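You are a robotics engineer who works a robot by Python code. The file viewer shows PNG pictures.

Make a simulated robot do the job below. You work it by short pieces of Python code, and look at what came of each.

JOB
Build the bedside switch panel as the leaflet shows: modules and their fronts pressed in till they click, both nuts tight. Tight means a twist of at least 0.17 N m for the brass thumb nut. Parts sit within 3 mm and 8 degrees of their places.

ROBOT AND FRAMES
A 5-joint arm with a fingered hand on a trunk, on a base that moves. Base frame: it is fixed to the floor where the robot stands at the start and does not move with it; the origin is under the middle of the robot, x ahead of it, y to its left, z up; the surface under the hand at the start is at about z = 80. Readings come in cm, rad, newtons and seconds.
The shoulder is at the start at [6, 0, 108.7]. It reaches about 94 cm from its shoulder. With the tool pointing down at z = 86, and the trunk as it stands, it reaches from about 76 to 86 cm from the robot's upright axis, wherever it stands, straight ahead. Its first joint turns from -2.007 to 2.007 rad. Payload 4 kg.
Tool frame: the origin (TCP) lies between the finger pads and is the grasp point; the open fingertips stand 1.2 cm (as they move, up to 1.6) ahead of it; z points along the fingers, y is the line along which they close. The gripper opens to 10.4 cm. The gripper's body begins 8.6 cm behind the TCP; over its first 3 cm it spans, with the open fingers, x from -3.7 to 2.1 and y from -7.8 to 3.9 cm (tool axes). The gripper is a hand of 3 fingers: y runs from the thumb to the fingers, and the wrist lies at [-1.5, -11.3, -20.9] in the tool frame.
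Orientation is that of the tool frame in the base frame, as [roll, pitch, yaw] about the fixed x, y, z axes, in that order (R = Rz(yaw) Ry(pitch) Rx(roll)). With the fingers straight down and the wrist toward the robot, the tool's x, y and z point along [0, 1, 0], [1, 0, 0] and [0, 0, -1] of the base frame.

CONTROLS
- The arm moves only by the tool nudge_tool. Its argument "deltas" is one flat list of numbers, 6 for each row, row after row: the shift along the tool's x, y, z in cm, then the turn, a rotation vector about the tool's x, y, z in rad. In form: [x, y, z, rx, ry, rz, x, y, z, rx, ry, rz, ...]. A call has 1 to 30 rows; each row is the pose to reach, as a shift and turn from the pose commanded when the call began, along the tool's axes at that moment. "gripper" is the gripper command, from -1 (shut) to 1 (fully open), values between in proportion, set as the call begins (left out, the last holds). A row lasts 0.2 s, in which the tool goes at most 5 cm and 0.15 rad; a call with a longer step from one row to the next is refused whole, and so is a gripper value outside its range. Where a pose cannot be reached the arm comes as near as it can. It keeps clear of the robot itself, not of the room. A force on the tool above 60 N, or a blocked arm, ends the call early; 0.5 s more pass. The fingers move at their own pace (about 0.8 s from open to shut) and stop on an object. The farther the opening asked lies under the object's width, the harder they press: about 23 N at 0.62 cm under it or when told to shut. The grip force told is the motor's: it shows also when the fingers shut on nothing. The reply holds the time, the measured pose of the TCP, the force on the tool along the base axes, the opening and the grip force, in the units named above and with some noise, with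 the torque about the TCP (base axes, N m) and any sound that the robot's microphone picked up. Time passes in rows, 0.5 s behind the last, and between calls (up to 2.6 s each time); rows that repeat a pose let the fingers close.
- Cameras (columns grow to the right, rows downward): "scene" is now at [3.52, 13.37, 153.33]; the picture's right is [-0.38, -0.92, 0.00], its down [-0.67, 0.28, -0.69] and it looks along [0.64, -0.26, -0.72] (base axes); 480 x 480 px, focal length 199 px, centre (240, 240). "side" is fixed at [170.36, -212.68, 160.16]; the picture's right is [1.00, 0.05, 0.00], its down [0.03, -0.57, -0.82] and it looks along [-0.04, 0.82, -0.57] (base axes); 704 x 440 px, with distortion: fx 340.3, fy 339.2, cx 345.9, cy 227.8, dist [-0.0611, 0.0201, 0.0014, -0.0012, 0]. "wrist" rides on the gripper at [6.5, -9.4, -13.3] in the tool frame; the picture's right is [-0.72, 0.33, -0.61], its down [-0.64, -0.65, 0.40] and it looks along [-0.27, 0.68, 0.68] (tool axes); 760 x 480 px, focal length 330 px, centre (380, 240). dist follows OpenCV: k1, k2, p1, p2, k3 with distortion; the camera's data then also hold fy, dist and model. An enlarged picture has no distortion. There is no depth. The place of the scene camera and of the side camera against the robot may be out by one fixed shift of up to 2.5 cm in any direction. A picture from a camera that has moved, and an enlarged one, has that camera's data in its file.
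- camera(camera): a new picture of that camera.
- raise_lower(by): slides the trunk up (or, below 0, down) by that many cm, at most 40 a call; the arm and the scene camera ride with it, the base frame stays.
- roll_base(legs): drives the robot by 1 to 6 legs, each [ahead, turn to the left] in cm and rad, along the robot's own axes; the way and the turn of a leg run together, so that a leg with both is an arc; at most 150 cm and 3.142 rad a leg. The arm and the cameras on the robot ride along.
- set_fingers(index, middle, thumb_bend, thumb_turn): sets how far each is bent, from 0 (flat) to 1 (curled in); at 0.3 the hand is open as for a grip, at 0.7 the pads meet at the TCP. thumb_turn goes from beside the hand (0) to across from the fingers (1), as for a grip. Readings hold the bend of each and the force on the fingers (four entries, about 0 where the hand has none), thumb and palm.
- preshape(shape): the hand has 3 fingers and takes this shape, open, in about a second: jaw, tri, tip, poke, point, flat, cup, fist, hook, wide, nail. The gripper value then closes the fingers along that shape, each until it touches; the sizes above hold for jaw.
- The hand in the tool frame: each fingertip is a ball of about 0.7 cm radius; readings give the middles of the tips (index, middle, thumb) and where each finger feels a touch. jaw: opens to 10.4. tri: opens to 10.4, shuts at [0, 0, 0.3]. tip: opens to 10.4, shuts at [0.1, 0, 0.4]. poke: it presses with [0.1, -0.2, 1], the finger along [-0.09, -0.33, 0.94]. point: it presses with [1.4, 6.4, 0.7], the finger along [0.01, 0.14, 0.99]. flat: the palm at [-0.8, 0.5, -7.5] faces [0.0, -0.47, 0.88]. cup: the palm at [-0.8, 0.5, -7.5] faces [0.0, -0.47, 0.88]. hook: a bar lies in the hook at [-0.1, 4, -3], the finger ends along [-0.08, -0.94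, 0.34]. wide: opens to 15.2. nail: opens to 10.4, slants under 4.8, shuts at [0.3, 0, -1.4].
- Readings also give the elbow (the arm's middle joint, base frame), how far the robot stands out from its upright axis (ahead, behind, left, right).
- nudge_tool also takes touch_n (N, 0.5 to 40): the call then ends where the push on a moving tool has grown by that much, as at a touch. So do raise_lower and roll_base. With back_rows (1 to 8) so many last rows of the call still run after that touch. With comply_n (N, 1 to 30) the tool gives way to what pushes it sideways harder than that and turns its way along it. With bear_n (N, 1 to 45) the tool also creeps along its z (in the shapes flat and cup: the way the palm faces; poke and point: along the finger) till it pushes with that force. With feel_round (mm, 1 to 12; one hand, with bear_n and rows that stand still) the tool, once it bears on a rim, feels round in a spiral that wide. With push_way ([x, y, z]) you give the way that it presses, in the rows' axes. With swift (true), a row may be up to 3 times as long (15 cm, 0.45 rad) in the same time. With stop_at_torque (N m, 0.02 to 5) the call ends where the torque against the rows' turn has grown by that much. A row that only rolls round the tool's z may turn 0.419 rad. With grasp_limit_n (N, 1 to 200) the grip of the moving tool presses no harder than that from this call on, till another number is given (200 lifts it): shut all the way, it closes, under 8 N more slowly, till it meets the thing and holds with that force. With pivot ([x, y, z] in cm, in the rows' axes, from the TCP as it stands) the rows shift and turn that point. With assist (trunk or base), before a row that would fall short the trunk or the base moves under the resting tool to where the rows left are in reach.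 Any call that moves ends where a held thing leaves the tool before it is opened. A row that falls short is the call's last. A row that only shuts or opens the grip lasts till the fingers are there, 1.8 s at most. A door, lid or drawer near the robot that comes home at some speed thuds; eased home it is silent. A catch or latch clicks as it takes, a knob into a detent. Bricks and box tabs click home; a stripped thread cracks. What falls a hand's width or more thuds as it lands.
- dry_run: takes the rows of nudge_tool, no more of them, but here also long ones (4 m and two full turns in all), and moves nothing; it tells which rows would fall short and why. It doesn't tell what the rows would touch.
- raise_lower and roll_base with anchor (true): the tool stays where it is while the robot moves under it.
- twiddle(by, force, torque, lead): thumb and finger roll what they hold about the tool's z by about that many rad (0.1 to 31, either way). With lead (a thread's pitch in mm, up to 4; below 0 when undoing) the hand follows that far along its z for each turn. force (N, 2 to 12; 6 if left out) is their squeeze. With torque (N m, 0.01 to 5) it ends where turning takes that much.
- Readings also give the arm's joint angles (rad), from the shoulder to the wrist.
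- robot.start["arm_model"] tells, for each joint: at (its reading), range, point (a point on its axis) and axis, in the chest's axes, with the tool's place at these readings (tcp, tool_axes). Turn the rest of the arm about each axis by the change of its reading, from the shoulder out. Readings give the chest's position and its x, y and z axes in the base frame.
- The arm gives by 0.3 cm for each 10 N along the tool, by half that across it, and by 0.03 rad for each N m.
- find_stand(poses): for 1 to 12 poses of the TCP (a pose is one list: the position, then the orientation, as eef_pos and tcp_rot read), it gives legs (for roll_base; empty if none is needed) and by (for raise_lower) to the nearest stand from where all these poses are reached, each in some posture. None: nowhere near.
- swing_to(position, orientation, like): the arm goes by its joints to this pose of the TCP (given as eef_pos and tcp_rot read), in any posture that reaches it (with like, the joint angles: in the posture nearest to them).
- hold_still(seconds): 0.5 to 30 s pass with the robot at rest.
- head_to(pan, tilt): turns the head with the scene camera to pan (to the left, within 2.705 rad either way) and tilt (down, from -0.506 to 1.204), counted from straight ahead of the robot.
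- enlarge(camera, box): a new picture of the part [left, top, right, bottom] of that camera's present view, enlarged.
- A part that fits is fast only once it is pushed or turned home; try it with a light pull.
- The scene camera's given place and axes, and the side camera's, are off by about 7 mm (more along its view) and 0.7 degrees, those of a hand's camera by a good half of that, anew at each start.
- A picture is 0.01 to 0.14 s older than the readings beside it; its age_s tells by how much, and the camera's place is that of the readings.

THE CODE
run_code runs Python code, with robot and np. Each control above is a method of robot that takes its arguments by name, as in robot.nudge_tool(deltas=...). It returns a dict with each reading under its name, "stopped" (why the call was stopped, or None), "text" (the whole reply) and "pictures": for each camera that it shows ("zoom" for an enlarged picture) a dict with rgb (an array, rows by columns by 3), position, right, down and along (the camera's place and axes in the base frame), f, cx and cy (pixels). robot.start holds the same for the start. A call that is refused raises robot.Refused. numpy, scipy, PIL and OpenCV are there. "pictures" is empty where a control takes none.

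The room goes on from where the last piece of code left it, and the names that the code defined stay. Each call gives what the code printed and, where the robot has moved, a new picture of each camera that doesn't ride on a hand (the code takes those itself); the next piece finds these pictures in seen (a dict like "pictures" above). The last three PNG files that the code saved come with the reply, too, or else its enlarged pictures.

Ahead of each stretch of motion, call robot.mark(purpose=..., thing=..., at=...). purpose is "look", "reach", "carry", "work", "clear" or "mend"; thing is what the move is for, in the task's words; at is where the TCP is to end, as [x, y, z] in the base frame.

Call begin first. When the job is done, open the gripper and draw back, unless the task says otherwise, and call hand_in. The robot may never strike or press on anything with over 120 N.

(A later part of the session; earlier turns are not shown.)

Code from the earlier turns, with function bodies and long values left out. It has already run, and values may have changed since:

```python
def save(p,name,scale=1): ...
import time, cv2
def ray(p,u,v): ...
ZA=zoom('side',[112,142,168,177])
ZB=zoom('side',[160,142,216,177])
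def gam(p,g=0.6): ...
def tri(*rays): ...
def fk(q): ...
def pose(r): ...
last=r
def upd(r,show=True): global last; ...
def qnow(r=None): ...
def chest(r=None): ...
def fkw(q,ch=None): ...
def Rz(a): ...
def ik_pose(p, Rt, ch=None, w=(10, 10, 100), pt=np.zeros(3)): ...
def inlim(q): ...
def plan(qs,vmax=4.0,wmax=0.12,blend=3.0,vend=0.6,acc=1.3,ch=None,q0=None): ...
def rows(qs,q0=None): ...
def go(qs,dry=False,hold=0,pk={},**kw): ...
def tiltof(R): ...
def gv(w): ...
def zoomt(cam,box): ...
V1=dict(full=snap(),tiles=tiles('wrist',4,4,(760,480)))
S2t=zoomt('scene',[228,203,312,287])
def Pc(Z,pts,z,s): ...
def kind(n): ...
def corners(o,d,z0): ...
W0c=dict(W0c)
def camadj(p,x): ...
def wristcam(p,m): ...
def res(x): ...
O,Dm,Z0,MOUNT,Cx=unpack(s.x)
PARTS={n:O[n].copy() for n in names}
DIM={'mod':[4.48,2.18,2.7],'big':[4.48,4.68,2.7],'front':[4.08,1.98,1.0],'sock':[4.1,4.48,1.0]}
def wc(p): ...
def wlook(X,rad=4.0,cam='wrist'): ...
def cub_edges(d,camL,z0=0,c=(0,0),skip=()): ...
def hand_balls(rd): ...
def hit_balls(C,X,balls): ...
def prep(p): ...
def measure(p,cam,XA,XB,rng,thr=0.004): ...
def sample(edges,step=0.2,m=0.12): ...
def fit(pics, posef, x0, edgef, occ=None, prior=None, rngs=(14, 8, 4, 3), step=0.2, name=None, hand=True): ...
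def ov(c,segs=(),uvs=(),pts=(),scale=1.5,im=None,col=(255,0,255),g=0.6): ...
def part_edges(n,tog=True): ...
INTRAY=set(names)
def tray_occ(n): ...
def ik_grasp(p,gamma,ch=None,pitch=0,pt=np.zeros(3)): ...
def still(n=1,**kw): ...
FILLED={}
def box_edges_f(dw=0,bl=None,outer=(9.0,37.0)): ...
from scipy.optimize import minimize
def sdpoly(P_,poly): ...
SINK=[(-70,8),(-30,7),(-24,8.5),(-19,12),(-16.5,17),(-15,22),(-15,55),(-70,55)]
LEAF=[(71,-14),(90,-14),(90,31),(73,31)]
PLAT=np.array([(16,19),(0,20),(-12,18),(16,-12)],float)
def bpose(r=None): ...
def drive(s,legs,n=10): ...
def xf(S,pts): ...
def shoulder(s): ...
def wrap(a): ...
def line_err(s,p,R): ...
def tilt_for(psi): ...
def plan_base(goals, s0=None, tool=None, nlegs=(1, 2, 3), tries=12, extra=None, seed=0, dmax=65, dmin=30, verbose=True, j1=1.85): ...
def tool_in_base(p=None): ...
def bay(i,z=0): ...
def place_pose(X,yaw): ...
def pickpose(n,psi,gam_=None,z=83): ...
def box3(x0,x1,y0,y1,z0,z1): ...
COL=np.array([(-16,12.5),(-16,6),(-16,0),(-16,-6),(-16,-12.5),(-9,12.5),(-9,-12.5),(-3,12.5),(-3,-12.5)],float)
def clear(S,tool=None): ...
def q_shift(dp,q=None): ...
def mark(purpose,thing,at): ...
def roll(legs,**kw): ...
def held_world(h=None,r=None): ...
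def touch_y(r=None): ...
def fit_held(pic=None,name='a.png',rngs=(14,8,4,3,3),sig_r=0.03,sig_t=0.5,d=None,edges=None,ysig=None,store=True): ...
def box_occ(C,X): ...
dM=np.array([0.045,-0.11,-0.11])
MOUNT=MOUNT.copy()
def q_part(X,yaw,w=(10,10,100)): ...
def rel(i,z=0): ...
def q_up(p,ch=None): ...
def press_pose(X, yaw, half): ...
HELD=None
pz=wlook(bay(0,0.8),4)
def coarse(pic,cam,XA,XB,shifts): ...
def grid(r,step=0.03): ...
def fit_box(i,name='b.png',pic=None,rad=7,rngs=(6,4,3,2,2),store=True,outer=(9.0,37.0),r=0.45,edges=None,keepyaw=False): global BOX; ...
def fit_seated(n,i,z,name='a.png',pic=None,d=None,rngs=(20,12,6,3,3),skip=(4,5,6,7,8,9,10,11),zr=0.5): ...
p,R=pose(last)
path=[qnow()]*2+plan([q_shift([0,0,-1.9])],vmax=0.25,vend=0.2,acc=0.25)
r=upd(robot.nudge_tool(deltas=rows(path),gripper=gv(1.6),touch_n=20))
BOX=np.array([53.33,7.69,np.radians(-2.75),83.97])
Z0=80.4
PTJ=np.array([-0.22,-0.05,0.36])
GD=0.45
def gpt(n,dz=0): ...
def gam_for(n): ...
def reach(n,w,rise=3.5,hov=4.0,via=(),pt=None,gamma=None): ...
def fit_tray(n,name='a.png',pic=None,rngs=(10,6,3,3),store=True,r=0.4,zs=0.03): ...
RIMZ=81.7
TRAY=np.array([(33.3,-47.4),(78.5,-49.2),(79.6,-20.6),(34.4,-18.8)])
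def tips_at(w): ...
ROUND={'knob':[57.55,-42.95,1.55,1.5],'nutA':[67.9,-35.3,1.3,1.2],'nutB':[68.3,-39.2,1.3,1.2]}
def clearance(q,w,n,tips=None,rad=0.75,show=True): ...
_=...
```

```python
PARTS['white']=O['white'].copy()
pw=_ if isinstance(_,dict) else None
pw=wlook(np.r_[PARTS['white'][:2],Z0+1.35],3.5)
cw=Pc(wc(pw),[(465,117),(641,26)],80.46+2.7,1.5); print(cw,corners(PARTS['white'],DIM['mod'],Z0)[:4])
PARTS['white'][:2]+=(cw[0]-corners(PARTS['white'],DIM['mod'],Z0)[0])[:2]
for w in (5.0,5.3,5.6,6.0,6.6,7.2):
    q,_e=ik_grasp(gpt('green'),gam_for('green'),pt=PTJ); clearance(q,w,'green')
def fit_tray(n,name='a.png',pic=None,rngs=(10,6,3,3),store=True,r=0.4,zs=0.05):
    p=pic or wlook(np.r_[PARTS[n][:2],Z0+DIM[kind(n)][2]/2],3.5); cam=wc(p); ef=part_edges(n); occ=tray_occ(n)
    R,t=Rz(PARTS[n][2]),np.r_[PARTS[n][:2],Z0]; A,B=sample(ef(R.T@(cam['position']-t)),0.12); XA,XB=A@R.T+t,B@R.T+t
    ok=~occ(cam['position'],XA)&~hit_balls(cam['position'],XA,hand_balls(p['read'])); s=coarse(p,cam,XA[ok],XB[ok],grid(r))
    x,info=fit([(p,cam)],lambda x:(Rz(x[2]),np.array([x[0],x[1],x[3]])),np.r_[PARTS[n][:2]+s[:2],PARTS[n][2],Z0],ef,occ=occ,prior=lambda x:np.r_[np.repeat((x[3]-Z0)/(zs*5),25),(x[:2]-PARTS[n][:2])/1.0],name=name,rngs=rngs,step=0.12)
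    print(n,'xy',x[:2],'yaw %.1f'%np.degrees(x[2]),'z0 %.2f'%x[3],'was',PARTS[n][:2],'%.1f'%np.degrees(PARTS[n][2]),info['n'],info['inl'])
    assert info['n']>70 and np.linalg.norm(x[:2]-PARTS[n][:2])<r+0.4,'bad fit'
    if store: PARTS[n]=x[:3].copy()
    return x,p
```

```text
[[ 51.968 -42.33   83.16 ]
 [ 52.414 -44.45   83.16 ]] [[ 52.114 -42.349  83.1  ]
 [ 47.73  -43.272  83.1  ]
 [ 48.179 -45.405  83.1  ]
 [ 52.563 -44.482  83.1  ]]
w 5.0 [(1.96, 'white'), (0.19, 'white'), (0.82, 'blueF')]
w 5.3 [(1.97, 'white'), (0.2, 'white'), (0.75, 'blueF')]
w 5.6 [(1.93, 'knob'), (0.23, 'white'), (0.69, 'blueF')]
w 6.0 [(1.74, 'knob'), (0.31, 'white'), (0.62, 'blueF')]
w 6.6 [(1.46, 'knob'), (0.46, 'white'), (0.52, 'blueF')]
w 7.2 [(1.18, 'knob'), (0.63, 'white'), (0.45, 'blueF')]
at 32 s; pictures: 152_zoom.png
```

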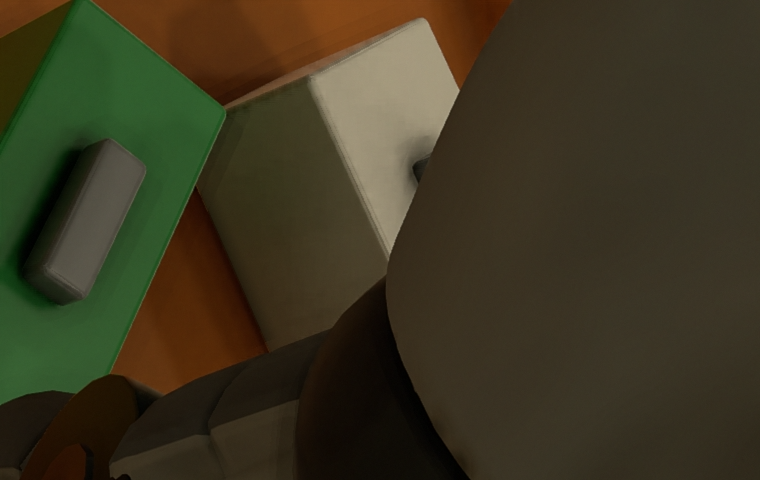

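```python
def descend(n,z0=None,pt=None,gamma=None,above=1.8,**kw):
    pt=PTJ if pt is None else pt; g=gam_for(n) if gamma is None else gamma; X=gpt(n,0 if z0 is None else z0-Z0)
    qa,_=ik_grasp(X+[0,0,above],g,pt=pt); qb,e=ik_grasp(X,g,pt=pt); assert e<0.02
    p,R=fkw(qb); global HELDP; HELDP=dict(n=n,R=R.T@Rz(g),t=R.T@(np.r_[PARTS[n][:2],Z0 if z0 is None else z0]-p))
    return go([qa,qb],pk=dict(vmax=1.6,vend=0.4,acc=0.7,blend=1.0),**kw)
def grip(lim=18):
    global HELD
    r=still(1,gripper=-1,grasp_limit_n=lim); HELD=dict(HELDP); print('   forces',r['finger forces']); return r
def lift(dz=6.5,dxy=(0,0)):
    INTRAY.discard(HELD['n']); qs=[q_shift([0,0,dz])] if not np.any(dxy) else [q_shift([0,0,dz*0.75]),q_shift([dxy[0],dxy[1],dz])]
    r=go(qs,pk=dict(acc=1.0,vend=1.0)); print('   forces',r['finger forces']); return r
descend('green',z0=80.45)
assert np.linalg.norm(last['contact_force'])<3
grip()
mark('carry','green module',bay(1,1.6))
lift(7.5)
ph,_,_=fit_held(); print(touch_y())
gpl=place_pose(bay(1,1),BOX[2])
legs=plan_base([(*gpl,0)],tool=tool_in_base(),tries=12,extra=lambda e:1*abs(e[0]+1))
```

```text
clock 33.0 | eef_pos [51.28, -38.5, 83.04] | contact_force [-1.0, 0.3, -0.1] | moment [0.02, 0.0, -0.02] | width 6.1 | grasp_force 0.2 | stopped: None
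    {"joints allow a turn about the tool's z of": [0.0, 0.0]}
clock 34.4 | eef_pos [51.29, -38.5, 83.03] | contact_force [0.1, -0.4, 0.5] | moment [0.02, -0.01, 0.02] | width 3.95 | grasp_force 17.1 | stopped: None
    {'mean force': [0.21, -0.07, 0.02], 'touch': [[0.56, 2.23, 0.49], [-1.03, 2.19, 0.3], [-0.03, -2.31, 0.29]], "joints allow a turn about the tool's z of": [0.0, 0.0]}
   forces [11.0, 6.1, 0.1, 0.0, 16.8, 0.1]
clock 35.9 | eef_pos [51.25, -38.44, 90.58] | contact_force [0.7, -0.9, -0.2] | moment [-0.01, 0.01, 0.02] | width 3.87 | grasp_force 17.6 | stopped: None
    {'touch': [[0.65, 2.19, 0.41], [-1.1, 2.23, 0.37], [0.11, -2.36, 0.29]], "joints allow a turn about the tool's z of": [0.0, 0.0]}
   forces [10.6, 6.5, 0.1, 0.0, 17.2, 0.1]
held: grip pt [-0.167 -0.075  0.277] change [ 0.052 -0.025 -0.133] [ 2.313 -0.75   1.34 ] 165 0.93
(np.float64(-0.07499999999999996), np.float64(4.57))
legs [[-3.5, 0.4091], [11.25, -0.1791]] cost 48 end [ 2.3 12.2] 72 [(np.float64(0.0), np.float64(37.5), 73)]
at 36 s; pictures: scene, side, a.png
```

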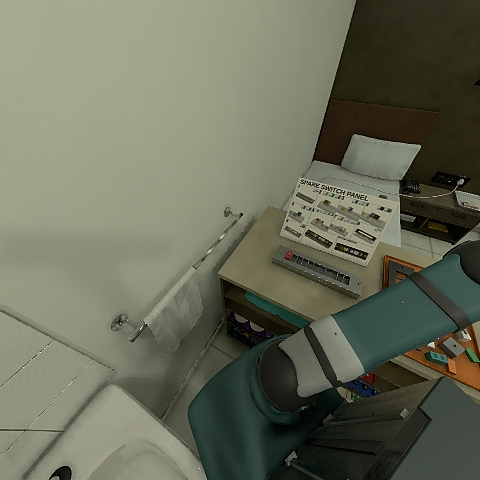

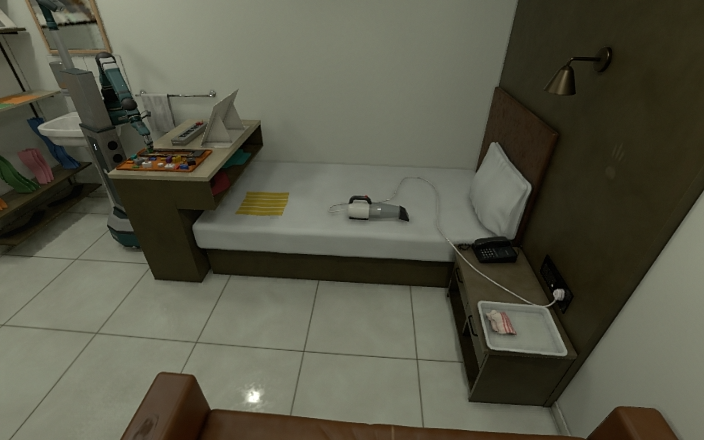

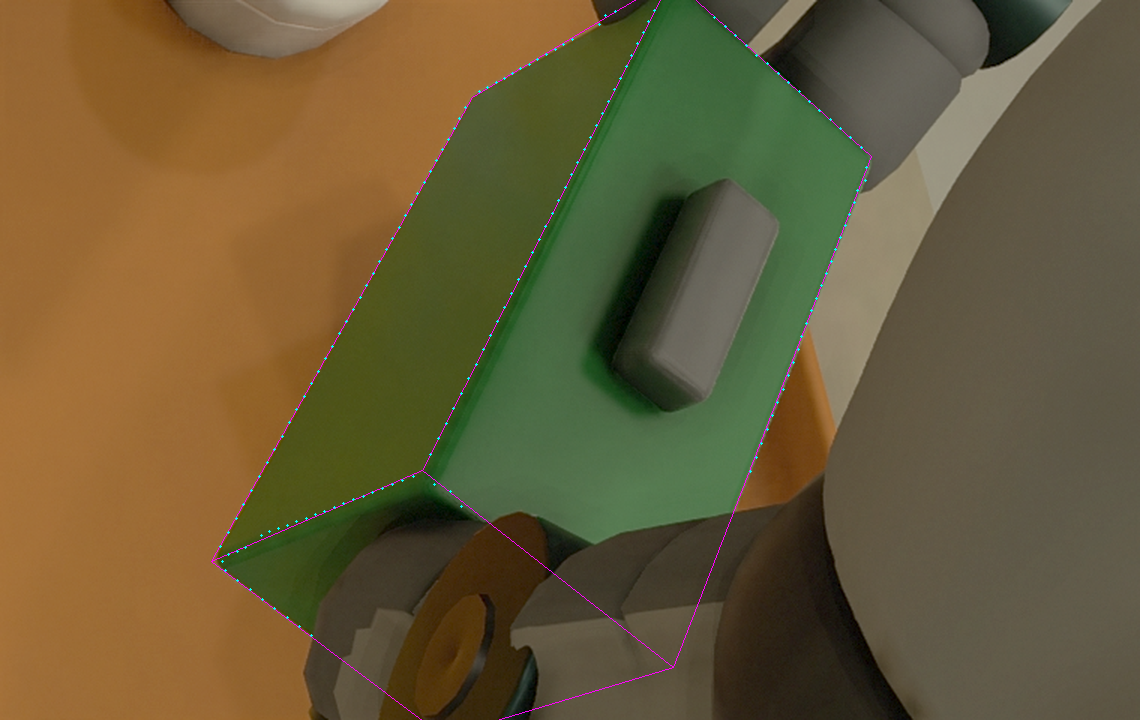

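```python
roll(legs); print(np.degrees(line_err(bpose(),*gpl)[0]))
def to_hover(i,h=0.6,h1=4.0,base=0,via=(),yaw=None):
    yaw=BOX[2] if yaw is None else yaw
    qa,er=q_part(bay(i,base+h1),yaw); qb,er=q_part(bay(i,base+h),yaw); print('orientation error',er)
    return go(list(via)+[qa,qb],pk=dict(vmax=4.6,vend=0.4,acc=1.1,blend=2.5))
to_hover(1,h=0.7)
print('by readings',rel(1))
ph,_,_=fit_held(); pb,_=fit_box(1,rad=8); print('seen',rel(1),touch_y())
h=fit_seated('red',0,1.0,name='c.png',zr=0.3)
```

```text
clock 38.9 | eef_pos [61.0, -18.25, 90.5] | contact_force [0.5, -0.1, -0.3] | moment [0.05, 0.03, 0.03] | width 3.83 | grasp_force 18.4 | stopped: None
    {'touch': [[0.5, 2.14, 0.41], [-1.09, 2.22, 0.44], [0.0, -2.26, 0.29]]}
base [ 2.26 12.19] 71.5 planned [ 2.27 12.18] 71.7 read [2.26, 12.35, 1.249]
-0.010401400937600858
orientation error [-0.008  0.    -0.   ]
clock 41.9 | eef_pos [53.83, 17.84, 87.07] | contact_force [0.2, -0.3, -0.3] | moment [0.03, 0.0, -0.01] | width 3.83 | grasp_force 17.7 | stopped: None
    {'touch': [[0.62, 2.23, 0.43], [-1.07, 2.28, 0.44], [0.15, -2.38, 0.22]], "joints allow a turn about the tool's z of": [0.0, 0.0]}
by readings (array([-0.052, -0.008,  0.621]), array([-0.001,  0.087, -0.14 ]))
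held: grip pt [-0.163 -0.051  0.302] change [0.004 0.024 0.025] [-0.145 -0.045  0.174] 171 0.88
bay 2 [53.825 17.7   83.917] change [ 0.015  0.021 -0.053] [-0.045  0.    -0.049] 261 0.98 yaw -2.80
seen (array([-0.035, -0.027,  0.65 ]), array([-0.037, -0.06 , -0.266])) (np.float64(-0.0625), np.float64(4.635))
red top above box 0.95 side offset 0.01 yaw 0.1 110 0.93
at 42 s; pictures: scene, side, a.png, b.png, c.png
```

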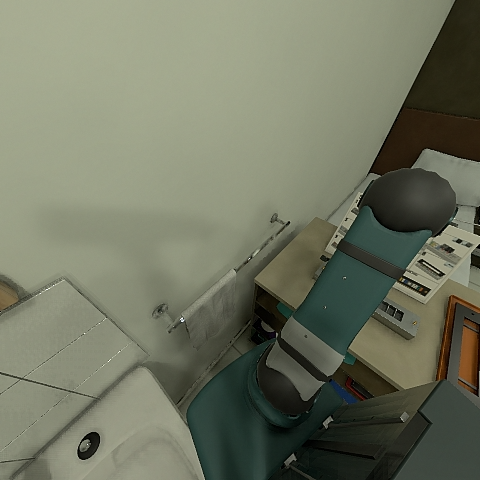

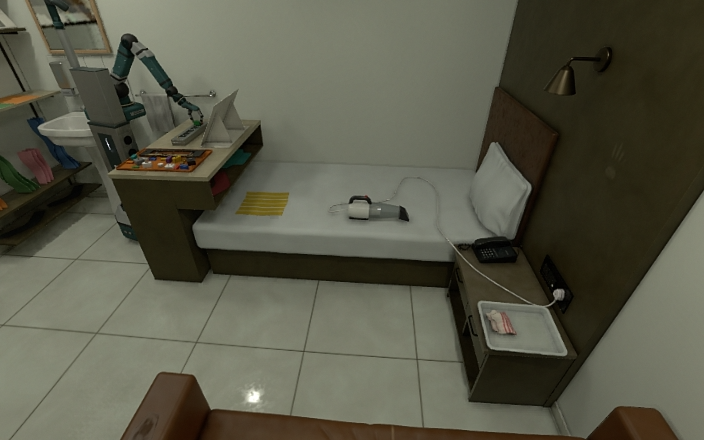

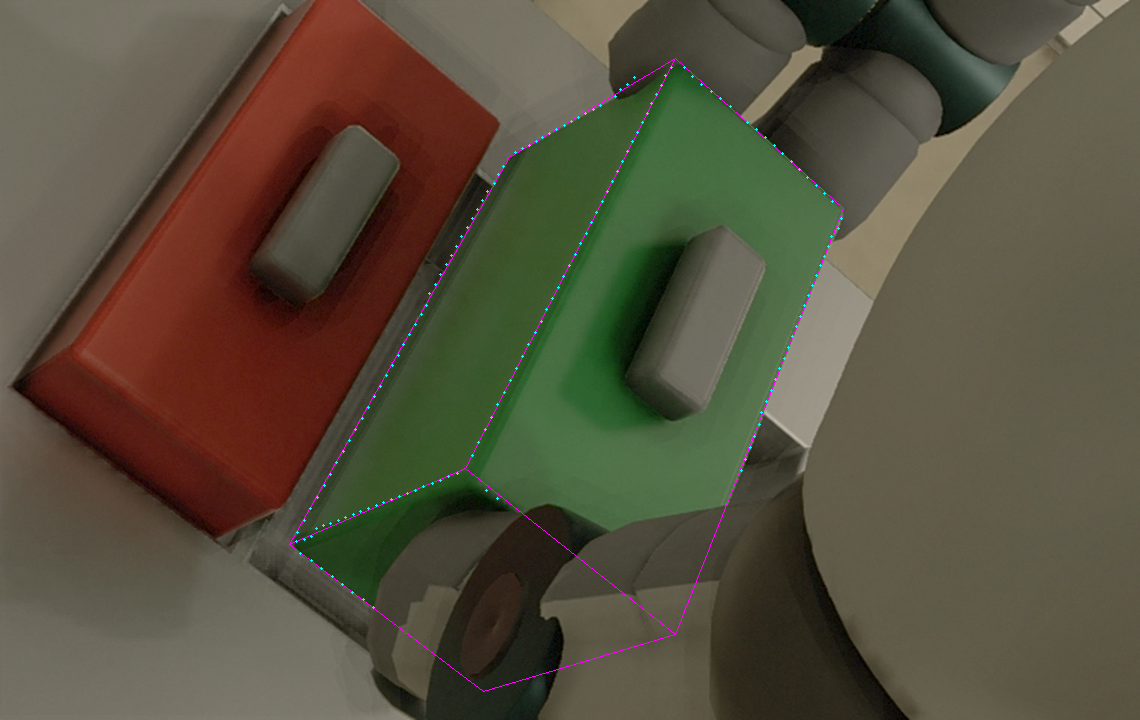

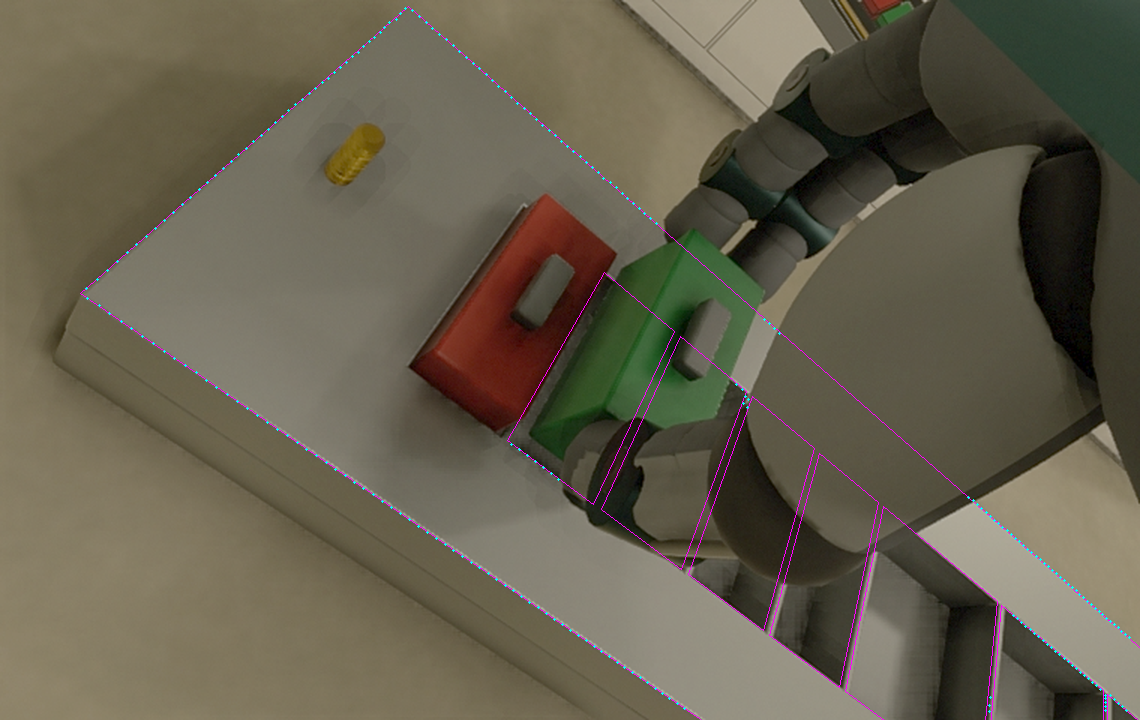

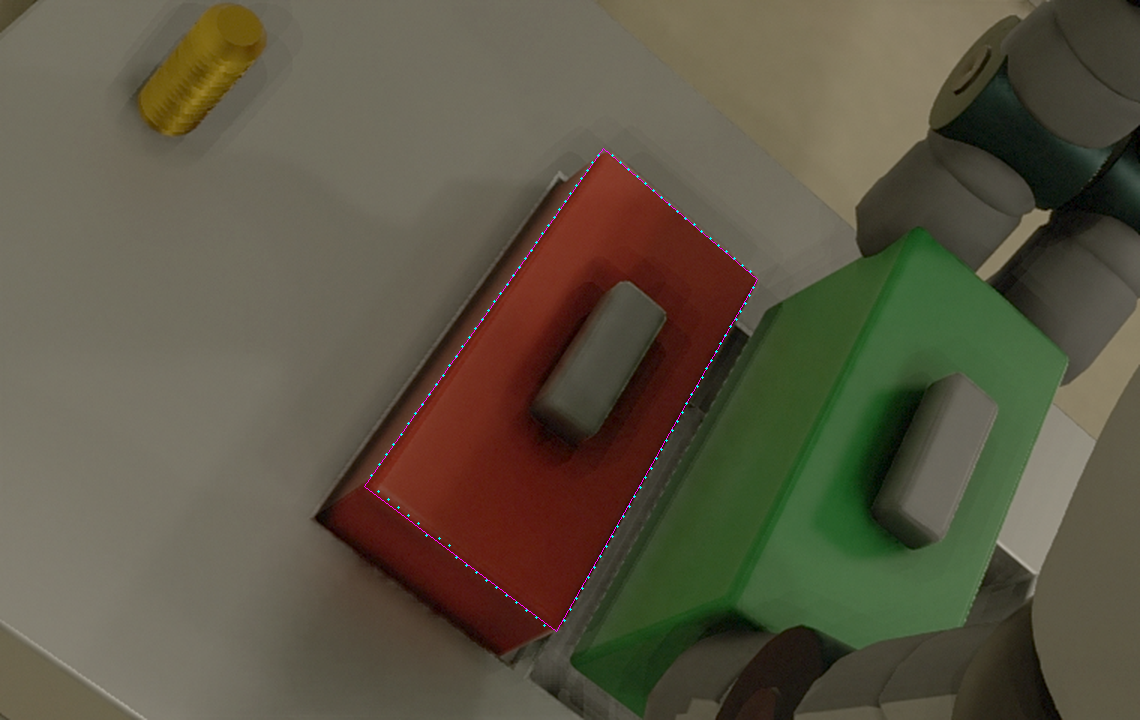

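```python
def insert(i,depth=1.1,base=0,tn=8,gain=0.8):
    d,_=rel(i,base); corr=-(Rz(BOX[2])@np.array([d[0],d[1],0]))*gain; dz=d[2]+depth; z0=pose(last)[0][2]
    r=go([q_shift(corr+[0,0,-min(0.3,d[2]*0.5)]),q_shift(corr+[0,0,-dz])],touch_n=tn,pk=dict(vmax=0.35,vend=0.2,acc=0.3,blend=0.1))
    got=z0-pose(last)[0][2]; print('   sank %.2f of %.2f'%(got,dz)); return got-d[2]
def let_go(i,top,w,half=1.5,dx=0):
    global HELD
    qp=press_pose(bay(i,top+1.5)+Rz(BOX[2])[:,0]*dx,BOX[2],half); HELD=None
    return go([q_shift([0,0,0.7]),qp],gripper=gv(w),pk=dict(vmax=1.0,vend=0.5,acc=0.3,blend=0.4))
def press(i,seat,w=1.6,over=0.6,tn=22,wait=1):
    dz=pose(last)[0][2]-(BOX[3]+seat+1.11-over)
    path=[qnow()]*wait+plan([q_shift([0,0,-dz])],vmax=0.3,vend=0.2,acc=0.25)
    r=upd(robot.nudge_tool(deltas=rows(path),gripper=gv(w),touch_n=tn)); print('   forces',r['finger forces']); return r
mark('work','green module',bay(1,1.3))
dep=insert(1)
assert dep>0.7
let_go(1,2.7-dep,5.6)
r=press(1,0.95)
FILLED[1]=('green',1.0)
pb,_=fit_box(1,rad=8,keepyaw=True,name=None); h=fit_seated('green',1,1.0,zr=0.5)
```

```text
clock 43.4 | eef_pos [53.95, 17.8, 85.47] | contact_force [-1.0, 0.4, 3.1] | moment [0.0, -0.01, -0.05] | width 3.86 | grasp_force 18.2 | stopped: None
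    {'touch': [[0.61, 2.22, 0.46], [-1.11, 2.1, 0.39], [0.05, -2.3, 0.28]], "joints allow a turn about the tool's z of": [0.0, 0.0]}
   sank 1.60 of 1.75
clock 44.6 | eef_pos [53.86, 17.86, 87.14] | contact_force [-0.4, 0.5, 0.1] | moment [0.01, -0.03, -0.02] | width 5.56 | grasp_force 0.1 | stopped: None
    {"joints allow a turn about the tool's z of": [0.0, 0.0]}
clock 48.1 | eef_pos [53.89, 17.98, 86.16] | contact_force [0.1, 1.0, 5.0] | moment [0.04, 0.11, -0.02] | width 1.69 | grasp_force 0.1 | stopped: stopped in row 8: the force on the tool changed by as much as was asked; the commanded pose now lies on the row's line, as far along as the tool got
    {'touch': [None, None, [0.3, -2.02, 1.21]], "joints allow a turn about the tool's z of": [0.0, 0.0], 'heard': 'snap', 'stopped in row 8': "the force on the tool changed by as much as was asked; the commanded pose now lies on the row's line, as far along as the tool got"}
   forces [0.0, 0.1, 0.1, 0.0, 5.3, 0.0]
bay 2 [53.87  17.737 83.93 ] change [0.045 0.037 0.013] [-0.041  0.061 -0.106] 300 1.0 yaw -2.91
green top above box 1.00 side offset 0.02 yaw -0.2 45 0.93
at 48 s; pictures: scene, side, a.png
```

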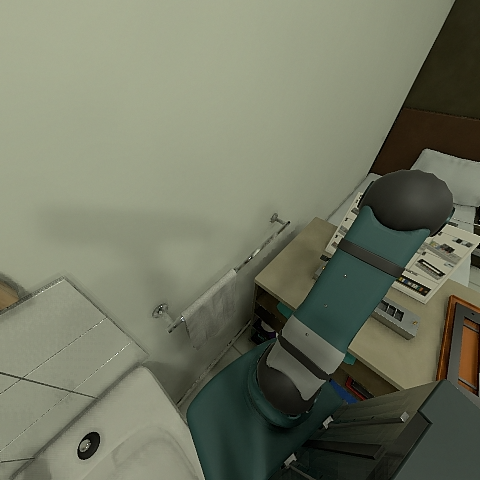

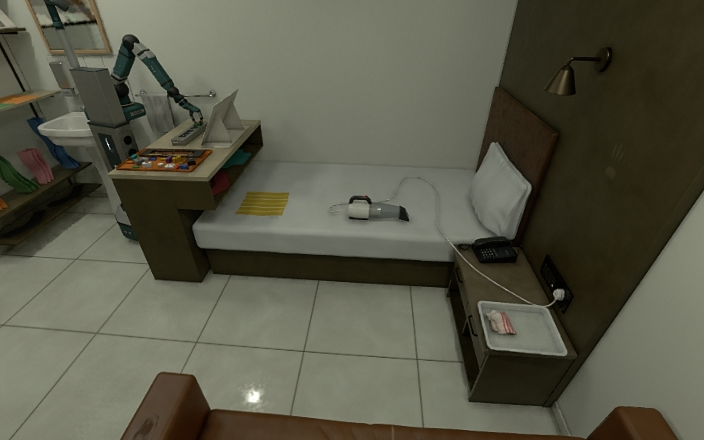

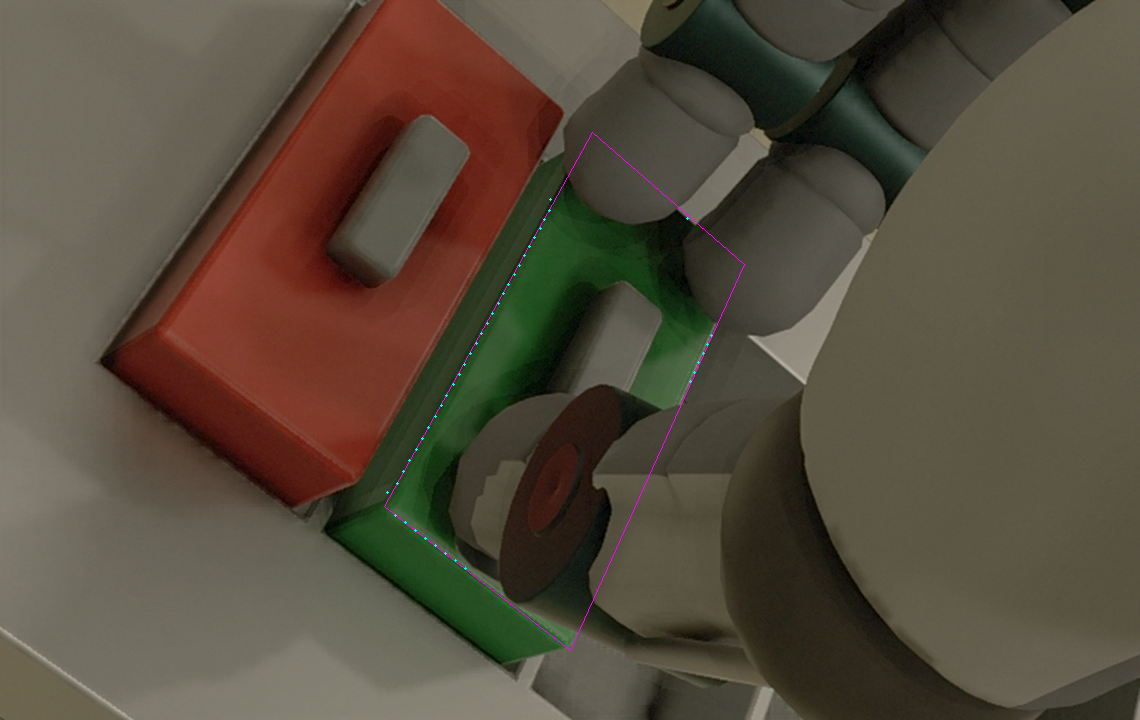

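```python
S2tc=camadj(S2t,Cx['S2']); ZAc=camadj(ZA,Cx['D']); ZBc=camadj(ZB,Cx['D'])
def rr(c,uv,s): return ray(c,(uv[0]+.5)/s,(uv[1]+.5)/s)
W0cc=wristcam(W0c,MOUNT-np.r_[dM,0,0,0])
pl=[tri(rr(S2tc,(148,212),2.2),rr(ZBc,(875,335),1.8),rr(W0cc,(514,66),1.5)),tri(rr(S2tc,(682,823),2.2),rr(ZAc,(602,299),1.8)),tri(rr(S2tc,(447,942),2.2),rr(ZAc,(804,161),1.8))]
for a in pl: print(a)
print('holes',tri(rr(S2tc,(69,273),2.2),rr(ZBc,(886,257),1.8)),tri(rr(S2tc,(533,839),2.2),rr(ZAc,(770,231),1.8)))
print('plate bottom',tri(rr(S2tc,(682,836),2.2),rr(ZAc,(609,322),1.8)))
print('nutA',tri(rr(S2tc,(305,284),2.2),rr(ZBc,(552,398),1.8),rr(W0cc,(564,416),1.5)),'nutB',tri(rr(S2tc,(374,249),2.2),rr(ZBc,(500,459),1.8),rr(W0cc,(662,475),1.5)))
Bo=wristcam(V1['big'],MOUNT-np.r_[dM,0,0,0])
print('knob',tri(rr(S2tc,(591,366),2.2),rr(ZAc,(1097,506),1.8),rr(Bo,(483,508),1)))
print('rim',tri(rr(S2tc,(425,69),2.2),rr(ZBc,(715,630),1.8)))
```

```text
(array([ 75.153, -31.786,  81.849]), [0.029860360612616522, 0.0982149776036635, 0.07240245172654008])
(array([ 37.13 , -30.739,  81.863]), [0.07834271174276361, 0.07834271174275974])
(array([ 37.376, -20.761,  81.89 ]), [0.08089846766663326, 0.08089846766663028])
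holes (array([ 73.409, -26.723,  81.914]), [0.06525514686339962, 0.06525514686339523]) (array([ 39.23 , -25.834,  81.903]), [0.04214032711228682, 0.042140327112288205])
plate bottom (array([ 37.053, -30.762,  81.186]), [0.11702908925230887, 0.11702908925232551])
nutA (array([ 67.926, -35.422,  81.477]), [0.033541915022905024, 0.0328829900076984, 0.05449867323512481]) nutB (array([ 68.304, -39.307,  81.487]), [0.05057866385446241, 0.037742614562227335, 0.06978612829883779])
knob (array([ 57.315, -42.624,  81.686]), [0.02559786040534049, 0.03924981535913094, 0.06163555069229641])
rim (array([ 78.031, -48.83 ,  81.341]), [0.13086961320464705, 0.130869613204635])
at 48 s; pictures: none, as the robot has not moved
```

```python
PARTS['plate']=np.array([56.27,-26.27,np.radians(-1.58)]); DIM['plate']=[38.0,10.0,1.52]; INTRAY.add('plate')
_k=kind
def kind(n): return 'plate' if n=='plate' else _k(n)
ROUND={'knob':[57.31,-42.62,1.5,1.35],'nutA':[67.93,-35.42,1.25,1.15],'nutB':[68.30,-39.31,1.25,1.15]}
Z0=80.43
t0=time.time()
legs=plan_base([(*pickpose('yellow',np.radians(4)),np.radians(1))],tool=tool_in_base(),tries=14,dmax=63); print(time.time()-t0)
def show_sweep(legs,tool=None,n=4):
    S=drive(bpose(),legs,n); T=xf(S,np.atleast_2d(tool_in_base() if tool is None else tool))
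    for s,t in zip(S,T): print('  base %6.1f %6.1f %4.0f  tool %6.1f %6.1f'%(s[0],s[1],np.degrees(s[2]),t[0],t[1]))
show_sweep(legs)
```

```text
legs [[-35.01, 0.2622], [-98.2, 1.133]] cost 159 end [  40.8 -103.5] 151 [(np.float64(-1.0), np.float64(59.2), 87)]
8.661728143692017
  base    2.3   12.2   72  tool   53.9   18.0
  base   -0.2    3.8   75  tool   50.9   13.0
  base   -2.1   -4.8   79  tool   48.2    7.8
  base   -3.5  -13.4   83  tool   45.9    2.4
  base   -4.3  -22.1   87  tool   44.0   -3.1
  base   -2.3  -46.5  103  tool   38.7  -14.8
  base    6.4  -69.4  119  tool   37.0  -27.4
  base   21.2  -88.9  135  tool   38.8  -40.0
  base   40.8 -103.5  151  tool   44.1  -51.7
at 48 s; pictures: none, as the robot has not moved
```

```python
mark('reach','yellow module',gpt('yellow',0.35))
go([q_shift([0,0,4.5])],pk=dict(vend=1.2))
roll(legs); print(np.degrees(line_err(bpose(),*pickpose('yellow',0))[0]))
reach('yellow',5.6,rise=0)
x,_p=fit_tray('yellow',zs=0.1)
for w in (5.3,5.6,6.0):
    q,_e=ik_grasp(gpt('yellow'),gam_for('yellow'),pt=PTJ); clearance(q,w,'yellow')
```

```text
clock 49.2 | eef_pos [53.7, 17.74, 90.59] | contact_force [1.2, 0.3, -0.8] | moment [0.02, -0.01, -0.02] | width 1.55 | grasp_force 0.1 | stopped: None
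    {"joints allow a turn about the tool's z of": [0.0, 0.0]}
clock 57.7 | eef_pos [37.42, -20.17, 90.5] | contact_force [-0.2, -0.6, -0.6] | moment [0.02, -0.02, 0.02] | width 1.54 | grasp_force 0.1 | stopped: stopped in leg 2: the robot was blocked (the scanner: something stands in the base's way); the commanded pose is now the measured one
    {'stops so far': 1, 'stopped in leg 2': "the robot was blocked (the scanner: something stands in the base's way); the commanded pose is now the measured one"}
base [  0.63 -56.66] 110.0 planned [  40.74 -103.61] 151.5 read [0.47, -56.51, 1.92]
-57.66346114179892
tilt -51.9 [ 1.647  0.788  1.837 -0.54  -1.13 ]
clock 60.6 | eef_pos [63.37, -35.47, 86.86] | contact_force [0.0, -0.4, 0.0] | moment [-0.01, -0.01, -0.03] | width 5.46 | grasp_force 0.1 | stopped: None
    {"joints allow a turn about the tool's z of": [0.0, 0.0], 'stops so far': 1}
yellow xy [ 63.656 -35.648] yaw 62.1 z0 80.41 was [ 63.676 -35.805] 61.9 160 0.98
w 5.3 [(0.12, 'plate'), (1.12, 'plate'), (0.59, 'purple')]
w 5.6 [(-0.01, 'plate'), (1.02, 'plate'), (0.53, 'purple')]
w 6.0 [(-0.19, 'plate'), (0.9, 'plate'), (0.47, 'purple')]
at 61 s; pictures: scene, side, a.png
```

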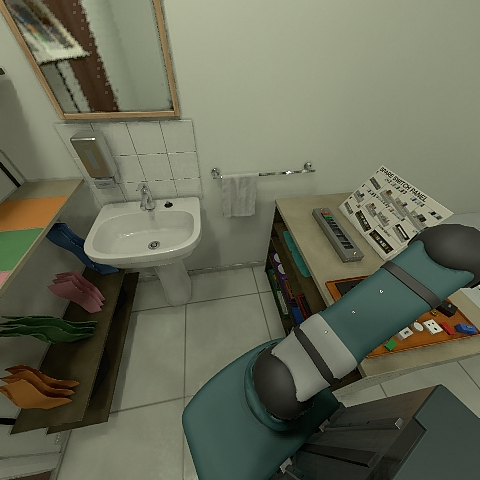

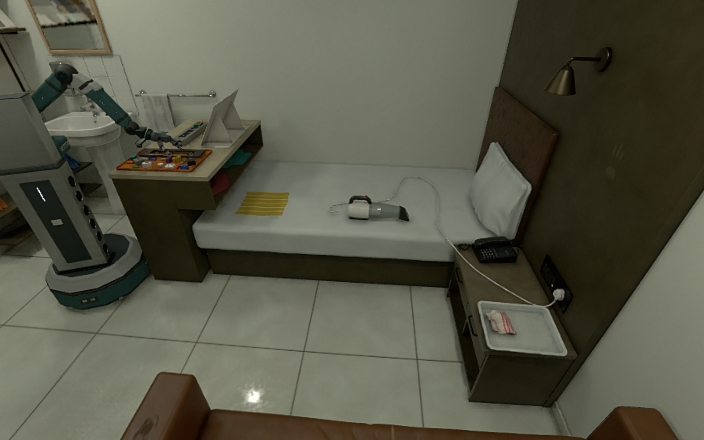

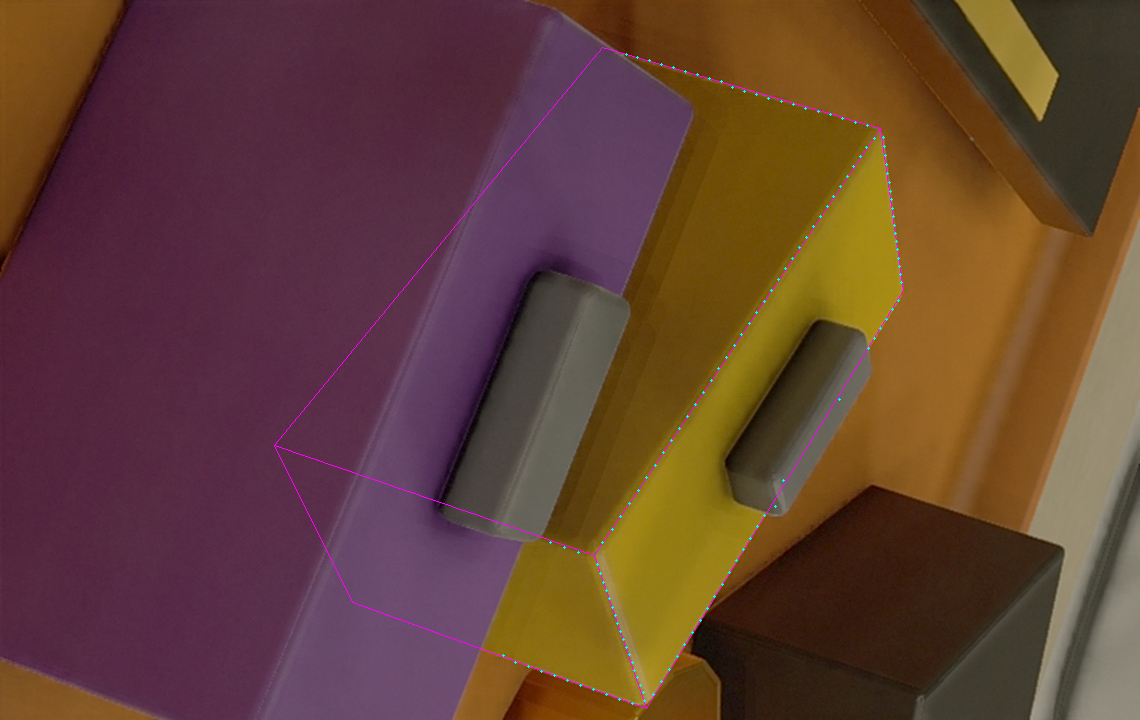

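```python
DESK=[(31.5,-53),(92,-55),(94,46),(34,46)]
def clear(S,tool=None,s0=None):
    need=28.6+np.interp(S[:,1],[-40,-15],[7.5,3.0]); dd=sdpoly(S[:,:2],DESK)
    if s0 is not None:
        d0=sdpoly(s0[None,:2],DESK)[0]; need=np.minimum(need,d0-0.15+0.2*np.linalg.norm(S[:,:2]-s0[:2],axis=1))
    o=[dd-need, 49-S[:,1]-28.6-4, S[:,1]+130, S[:,0]+45,
       sdpoly(xf(S,COL),SINK).reshape(len(S),-1).min(1)-1.8, (43-xf(S,PLAT)[:,1]).reshape(len(S),-1).min(1)-3]
    if tool is not None:
        T=xf(S,np.atleast_2d(tool)); o+=[sdpoly(T,LEAF)-9, 31-T[:,1]]
    return np.concatenate(o)
def plan_base(goals,s0=None,tool=None,nlegs=(1,2,3),tries=12,extra=None,seed=0,dmax=64,dmin=30,verbose=True,j1=1.85):
    s0=bpose() if s0 is None else np.array(s0,float); rng=np.random.default_rng(seed); best=None
    def L(x): return x.reshape(-1,2)*[30,1]
    def cons(x):
        S=drive(s0,L(x),14); o=[clear(S[1:],tool,s0)/10]
        for p,R,tol in goals:
            e,d,q1=line_err(S[-1],p,R); o.append([(tol+1e-4-e)*10,(tol+1e-4+e)*10,(dmax-d)/10,(d-dmin)/10,j1-q1,j1+q1])
        return np.concatenate(o)
    def cost(x):
        l=L(x); c=np.sqrt(l[:,0]**2+(28*l[:,1])**2+0.25).sum()
        if extra: c+=extra(drive(s0,l,1)[-1])
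        return c/30
    for n in nlegs:
        for k in range(tries):
            x0=rng.normal(size=2*n)*np.tile([rng.choice([0.3,1.5]),0.7],n)
            s=minimize(cost,x0,constraints=dict(type='ineq',fun=cons),method='SLSQP',bounds=[(-4.9,4.9),(-3,3)]*n,options=dict(maxiter=80))
            if cons(s.x).min()>-2e-3:
                c=cost(s.x)*30+10*n
                if best is None or c<best[0]: best=(c,L(s.x))
    if best is None: print('no plan'); return None
    legs=[[round(float(a),2),round(float(t),4)] for a,t in best[1] if abs(a)>0.15 or abs(t)>0.003]; e=drive(s0,legs)[-1]
    if verbose: print('legs',legs,'cost %.0f'%best[0],'end',e[:2].round(1),'%.0f'%np.degrees(e[2]),[ (round(float(np.degrees(a)),1),round(float(d),1),round(np.degrees(b))) for a,d,b in [line_err(e,p,R) for p,R,_ in goals]])
    return legs
_roll=roll
def roll(legs,**kw):
    r=_roll(legs,**kw); assert not r['stopped'],'base stopped'; return r
def reach(n,w,rise=3.5,hov=4.0,via=(),pt=None,gamma=None,maxtilt=14):
    pt=PTJ if pt is None else pt; g=gam_for(n) if gamma is None else gamma
    q,e=ik_grasp(gpt(n,hov),g,pt=pt); assert e<0.02 and inlim(q),(e,q); t=tiltof(fkw(q)[1]); print('tilt %.1f'%t,q); assert abs(t)<maxtilt
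    qs=([q_shift([0,0,rise])] if rise else [])+list(via)+[q]
    return go(qs,gripper=gv(w),pk=dict(vmax=4.6,blend=4))
def q_ride(legs,p,R,up=4.0):
    # the arm posture that the drive will bring to stand 'up' above the pose
    e=drive(bpose(),legs)[-1]; ch=(np.r_[e[:2],chest()[0][2]],Rz(e[2])); q,er,ep=ik_pose(p+[0,0,up],R,ch=ch); return q
legs=plan_base([(*pickpose('yellow',np.radians(4)),np.radians(1))],tries=14,dmax=62)
qr=q_ride(legs,*pickpose('yellow',np.radians(4),z=87),up=5); print(qr,fkw(qr)[0]); show_sweep(legs,tool=fk(qr)[0][:2])
```

```text
legs [[0.32, -0.3695], [-67.81, 1.4308]] cost 109 end [  40.4 -104.1] 171 [(-1.0, 62.0, 106)]
[1.842 0.911 1.162 0.421 0.07 ] [ 71.761 -43.515  91.993]
  base    0.7  -56.6  110  tool   71.8  -43.5
  base    0.7  -56.5  105  tool   72.6  -50.0
  base    0.7  -56.5   99  tool   72.9  -56.6
  base    0.6  -56.4   94  tool   72.6  -63.2
  base    0.6  -56.3   89  tool   71.6  -69.7
  base    3.3  -72.9  109  tool   74.5  -60.7
  base   11.6  -87.6  130  tool   74.0  -51.2
  base   24.5  -98.5  150  tool   70.2  -42.5
  base   40.4 -104.1  171  tool   63.7  -35.6
at 61 s; pictures: none, as the robot has not moved
```

```python
mark('mend','yellow module',gpt('yellow',6))
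qr=q_ride(legs,*pickpose('yellow',np.radians(4),z=83),up=6.5)
go([qr])
mark('reach','yellow module',gpt('yellow',0.35))
roll(legs); print(np.degrees(line_err(bpose(),*pickpose('yellow',0))[0]))
x,_p=fit_tray('yellow',zs=0.1)
q,_e=ik_grasp(gpt('yellow'),gam_for('yellow'),pt=PTJ); clearance(q,5.5,'yellow'); print(tiltof(fkw(q)[1]))
```

```text
clock 64.2 | eef_pos [71.8, -43.49, 89.58] | contact_force [0.2, 0.1, 0.3] | moment [0.04, -0.01, 0.01] | width 5.46 | grasp_force 0.2 | stopped: None
    {"joints allow a turn about the tool's z of": [0.0, 0.0], 'stops so far': 1}
clock 66.4 | eef_pos [71.77, -44.23, 89.45] | contact_force [-0.1, -0.1, 0.2] | moment [0.02, 0.01, -0.01] | width 5.46 | grasp_force 0.1 | stopped: stopped in leg 1: the robot was blocked (the scanner: something stands in the base's way); the commanded pose is now the measured one
    {'stops so far': 2, 'stopped in leg 1': "the robot was blocked (the scanner: something stands in the base's way); the commanded pose is now the measured one"}
base [  0.56 -56.75] 109.4 planned [  40.44 -104.14] 170.8 read [0.83, -56.33, 1.91]
Traceback (most recent call last):
  File "code46", line 6, in <module>
    roll(legs); print(np.degrees(line_err(bpose(),*pickpose('yellow',0))[0]))
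    ~~~~^^^^^^
  File "code45", line 37, in roll
    r=_roll(legs,**kw); assert not r['stopped'],'base stopped'; return r
                               ^^^^^^^^^^^^^^^^
AssertionError: base stopped
at 66 s; pictures: scene, side
```

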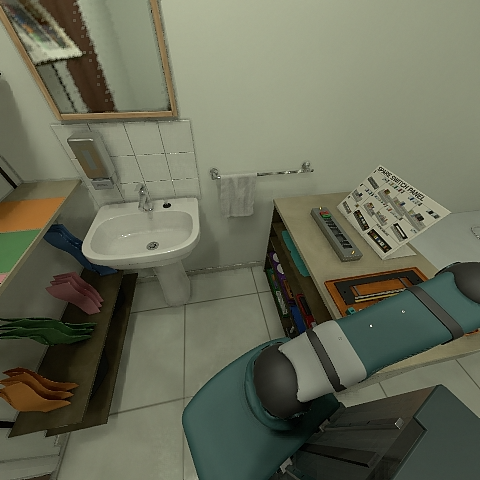

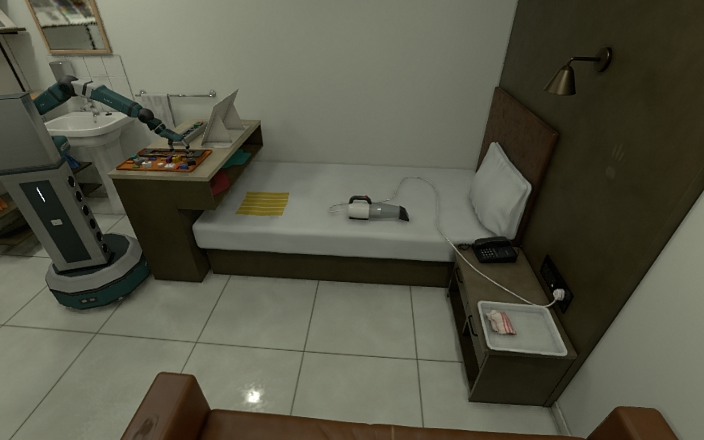

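```python
zz=zoomt('side',[30,215,200,320]); c=camadj(zz,Cx['D']); s=bpose()
th=np.linspace(0,2*np.pi,37); ring=[np.r_[s[:2]+28.6*np.array([np.cos(a),np.sin(a)]),18] for a in th]
wh=xf(s[None],np.array([(0,32.6),(0,-32.6)]))
ov(c,list(zip(ring[:-1],ring[1:]))+[(np.r_[DESK[0],0],np.r_[DESK[0],40])],pts=[np.r_[w,z] for w in wh for z in (0,8,18)],scale=1.7,g=0.45).save('a.png')
zz=zoomt('scene',[230,300,400,470]); save(gam(zz,0.45),'b.png',1.6)
```

```text
at 66 s; pictures: a.png, b.png
```

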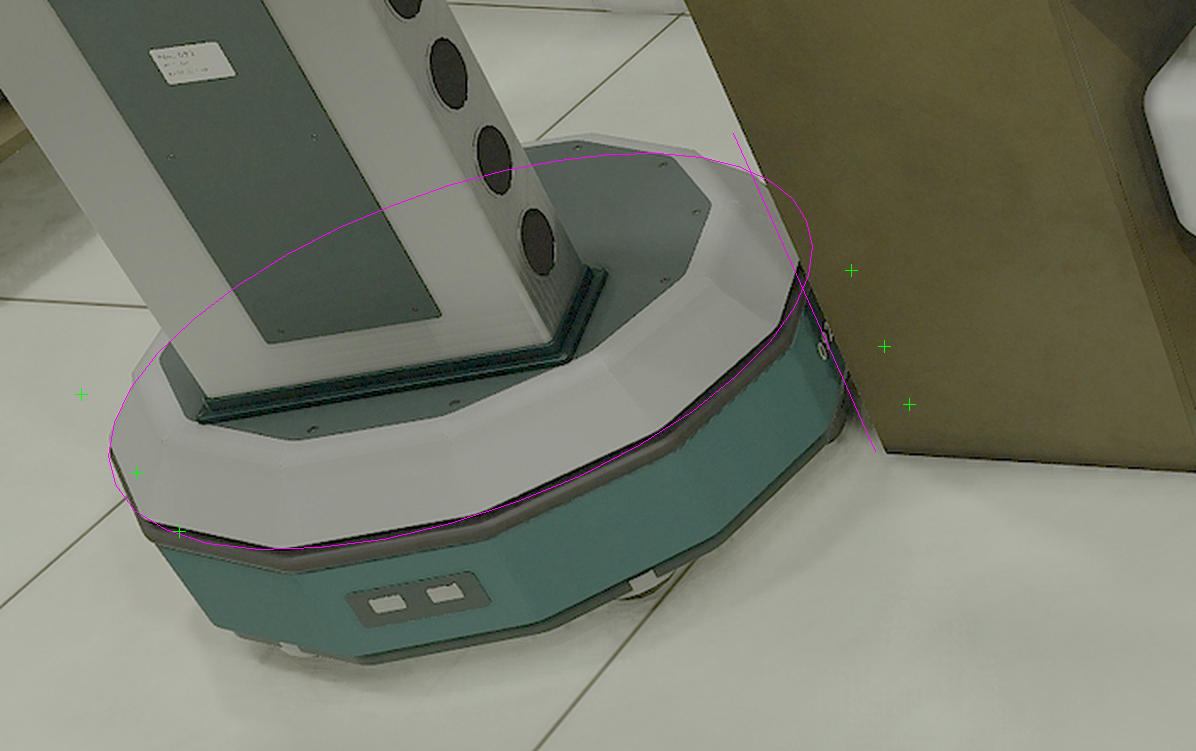

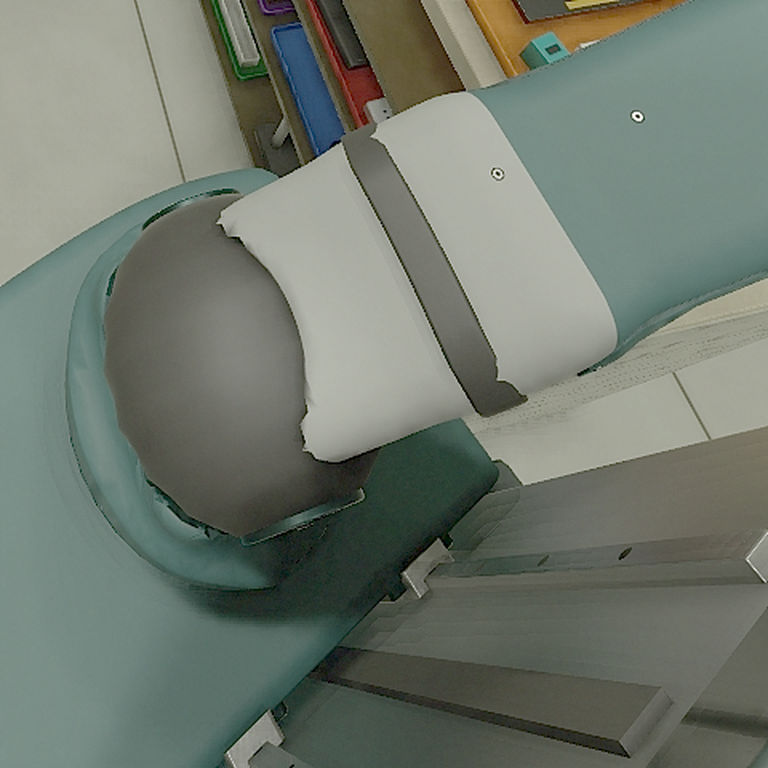

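```python
DESK=[(32.5,-53),(92,-55),(94,46),(34.3,46)]
PANEL=[(32.5,-53.2),(66,-54),(66,-50),(32.5,-50)]
_clear=clear
WH=np.array([(0,24.),(0,-24.)])
def clear(S,tool=None,s0=None):
    dw=sdpoly(xf(S,WH),PANEL).reshape(len(S),-1).min(1)-8.6; need=np.full(len(S),4.0)
    if s0 is not None:
        d0=sdpoly(xf(s0[None],WH),PANEL).min()-8.6; need=np.minimum(need,d0+0.25*np.linalg.norm(S[:,:2]-s0[:2],axis=1)+3*np.abs(S[:,2]-s0[2]))
    return np.r_[_clear(S,tool,s0),dw-need]
print(sdpoly(xf(bpose()[None],WH),PANEL)-8.6)
first=[[13.0,0.0]]; s1=drive(bpose(),first)[-1]
rest=plan_base([(*pickpose('yellow',np.radians(4)),np.radians(1))],s0=s1,tool=tool_in_base(),tries=14,dmax=62,nlegs=(2,),extra=lambda e:np.linalg.norm(xf(e[None],tool_in_base()[None])[0]-PARTS['yellow'][:2])*2)
legs=first+rest; show_sweep(legs); S=drive(bpose(),legs,30); print((sdpoly(xf(S,WH),PANEL).reshape(len(S),-1).min(1)-8.6)[::4].round(1))
```

```text
[47.176  0.786]
legs [[-0.38, 2.0495], [91.72, 3.0]] cost 436 end [ 38.  -89.3] 399 [(-1.0, 42.6, -26)]
  base    0.6  -56.8  109  tool   71.8  -44.2
  base   -0.5  -53.7  109  tool   70.7  -41.2
  base   -1.6  -50.6  109  tool   69.6  -38.1
  base   -2.7  -47.6  109  tool   68.5  -35.0
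  base   -3.8  -44.5  109  tool   67.4  -32.0
  base   -3.7  -44.6  139  tool   52.2    1.3
  base   -3.6  -44.6  168  tool   22.7   22.7
  base   -3.5  -44.6  198  tool  -13.6   27.0
  base   -3.5  -44.6  227  tool  -47.4   12.9
  base  -11.7  -65.4  270  tool  -83.0  -53.3
  base   -3.6  -86.2  313  tool  -64.0 -126.0
  base   16.6  -96.0  356  tool   -0.5 -166.2
  base   38.0  -89.3  399  tool   73.4 -152.4
[ 0.8  1.7  2.8  4.   5.4  6.8  8.3  9.8 13.6 20.1 26.5 32.5 30.7 24.4 17.8 11.4 13.6 15.2 16.1 16.3 15.7 14.4 12.4]
at 66 s; pictures: none, as the robot has not moved
```

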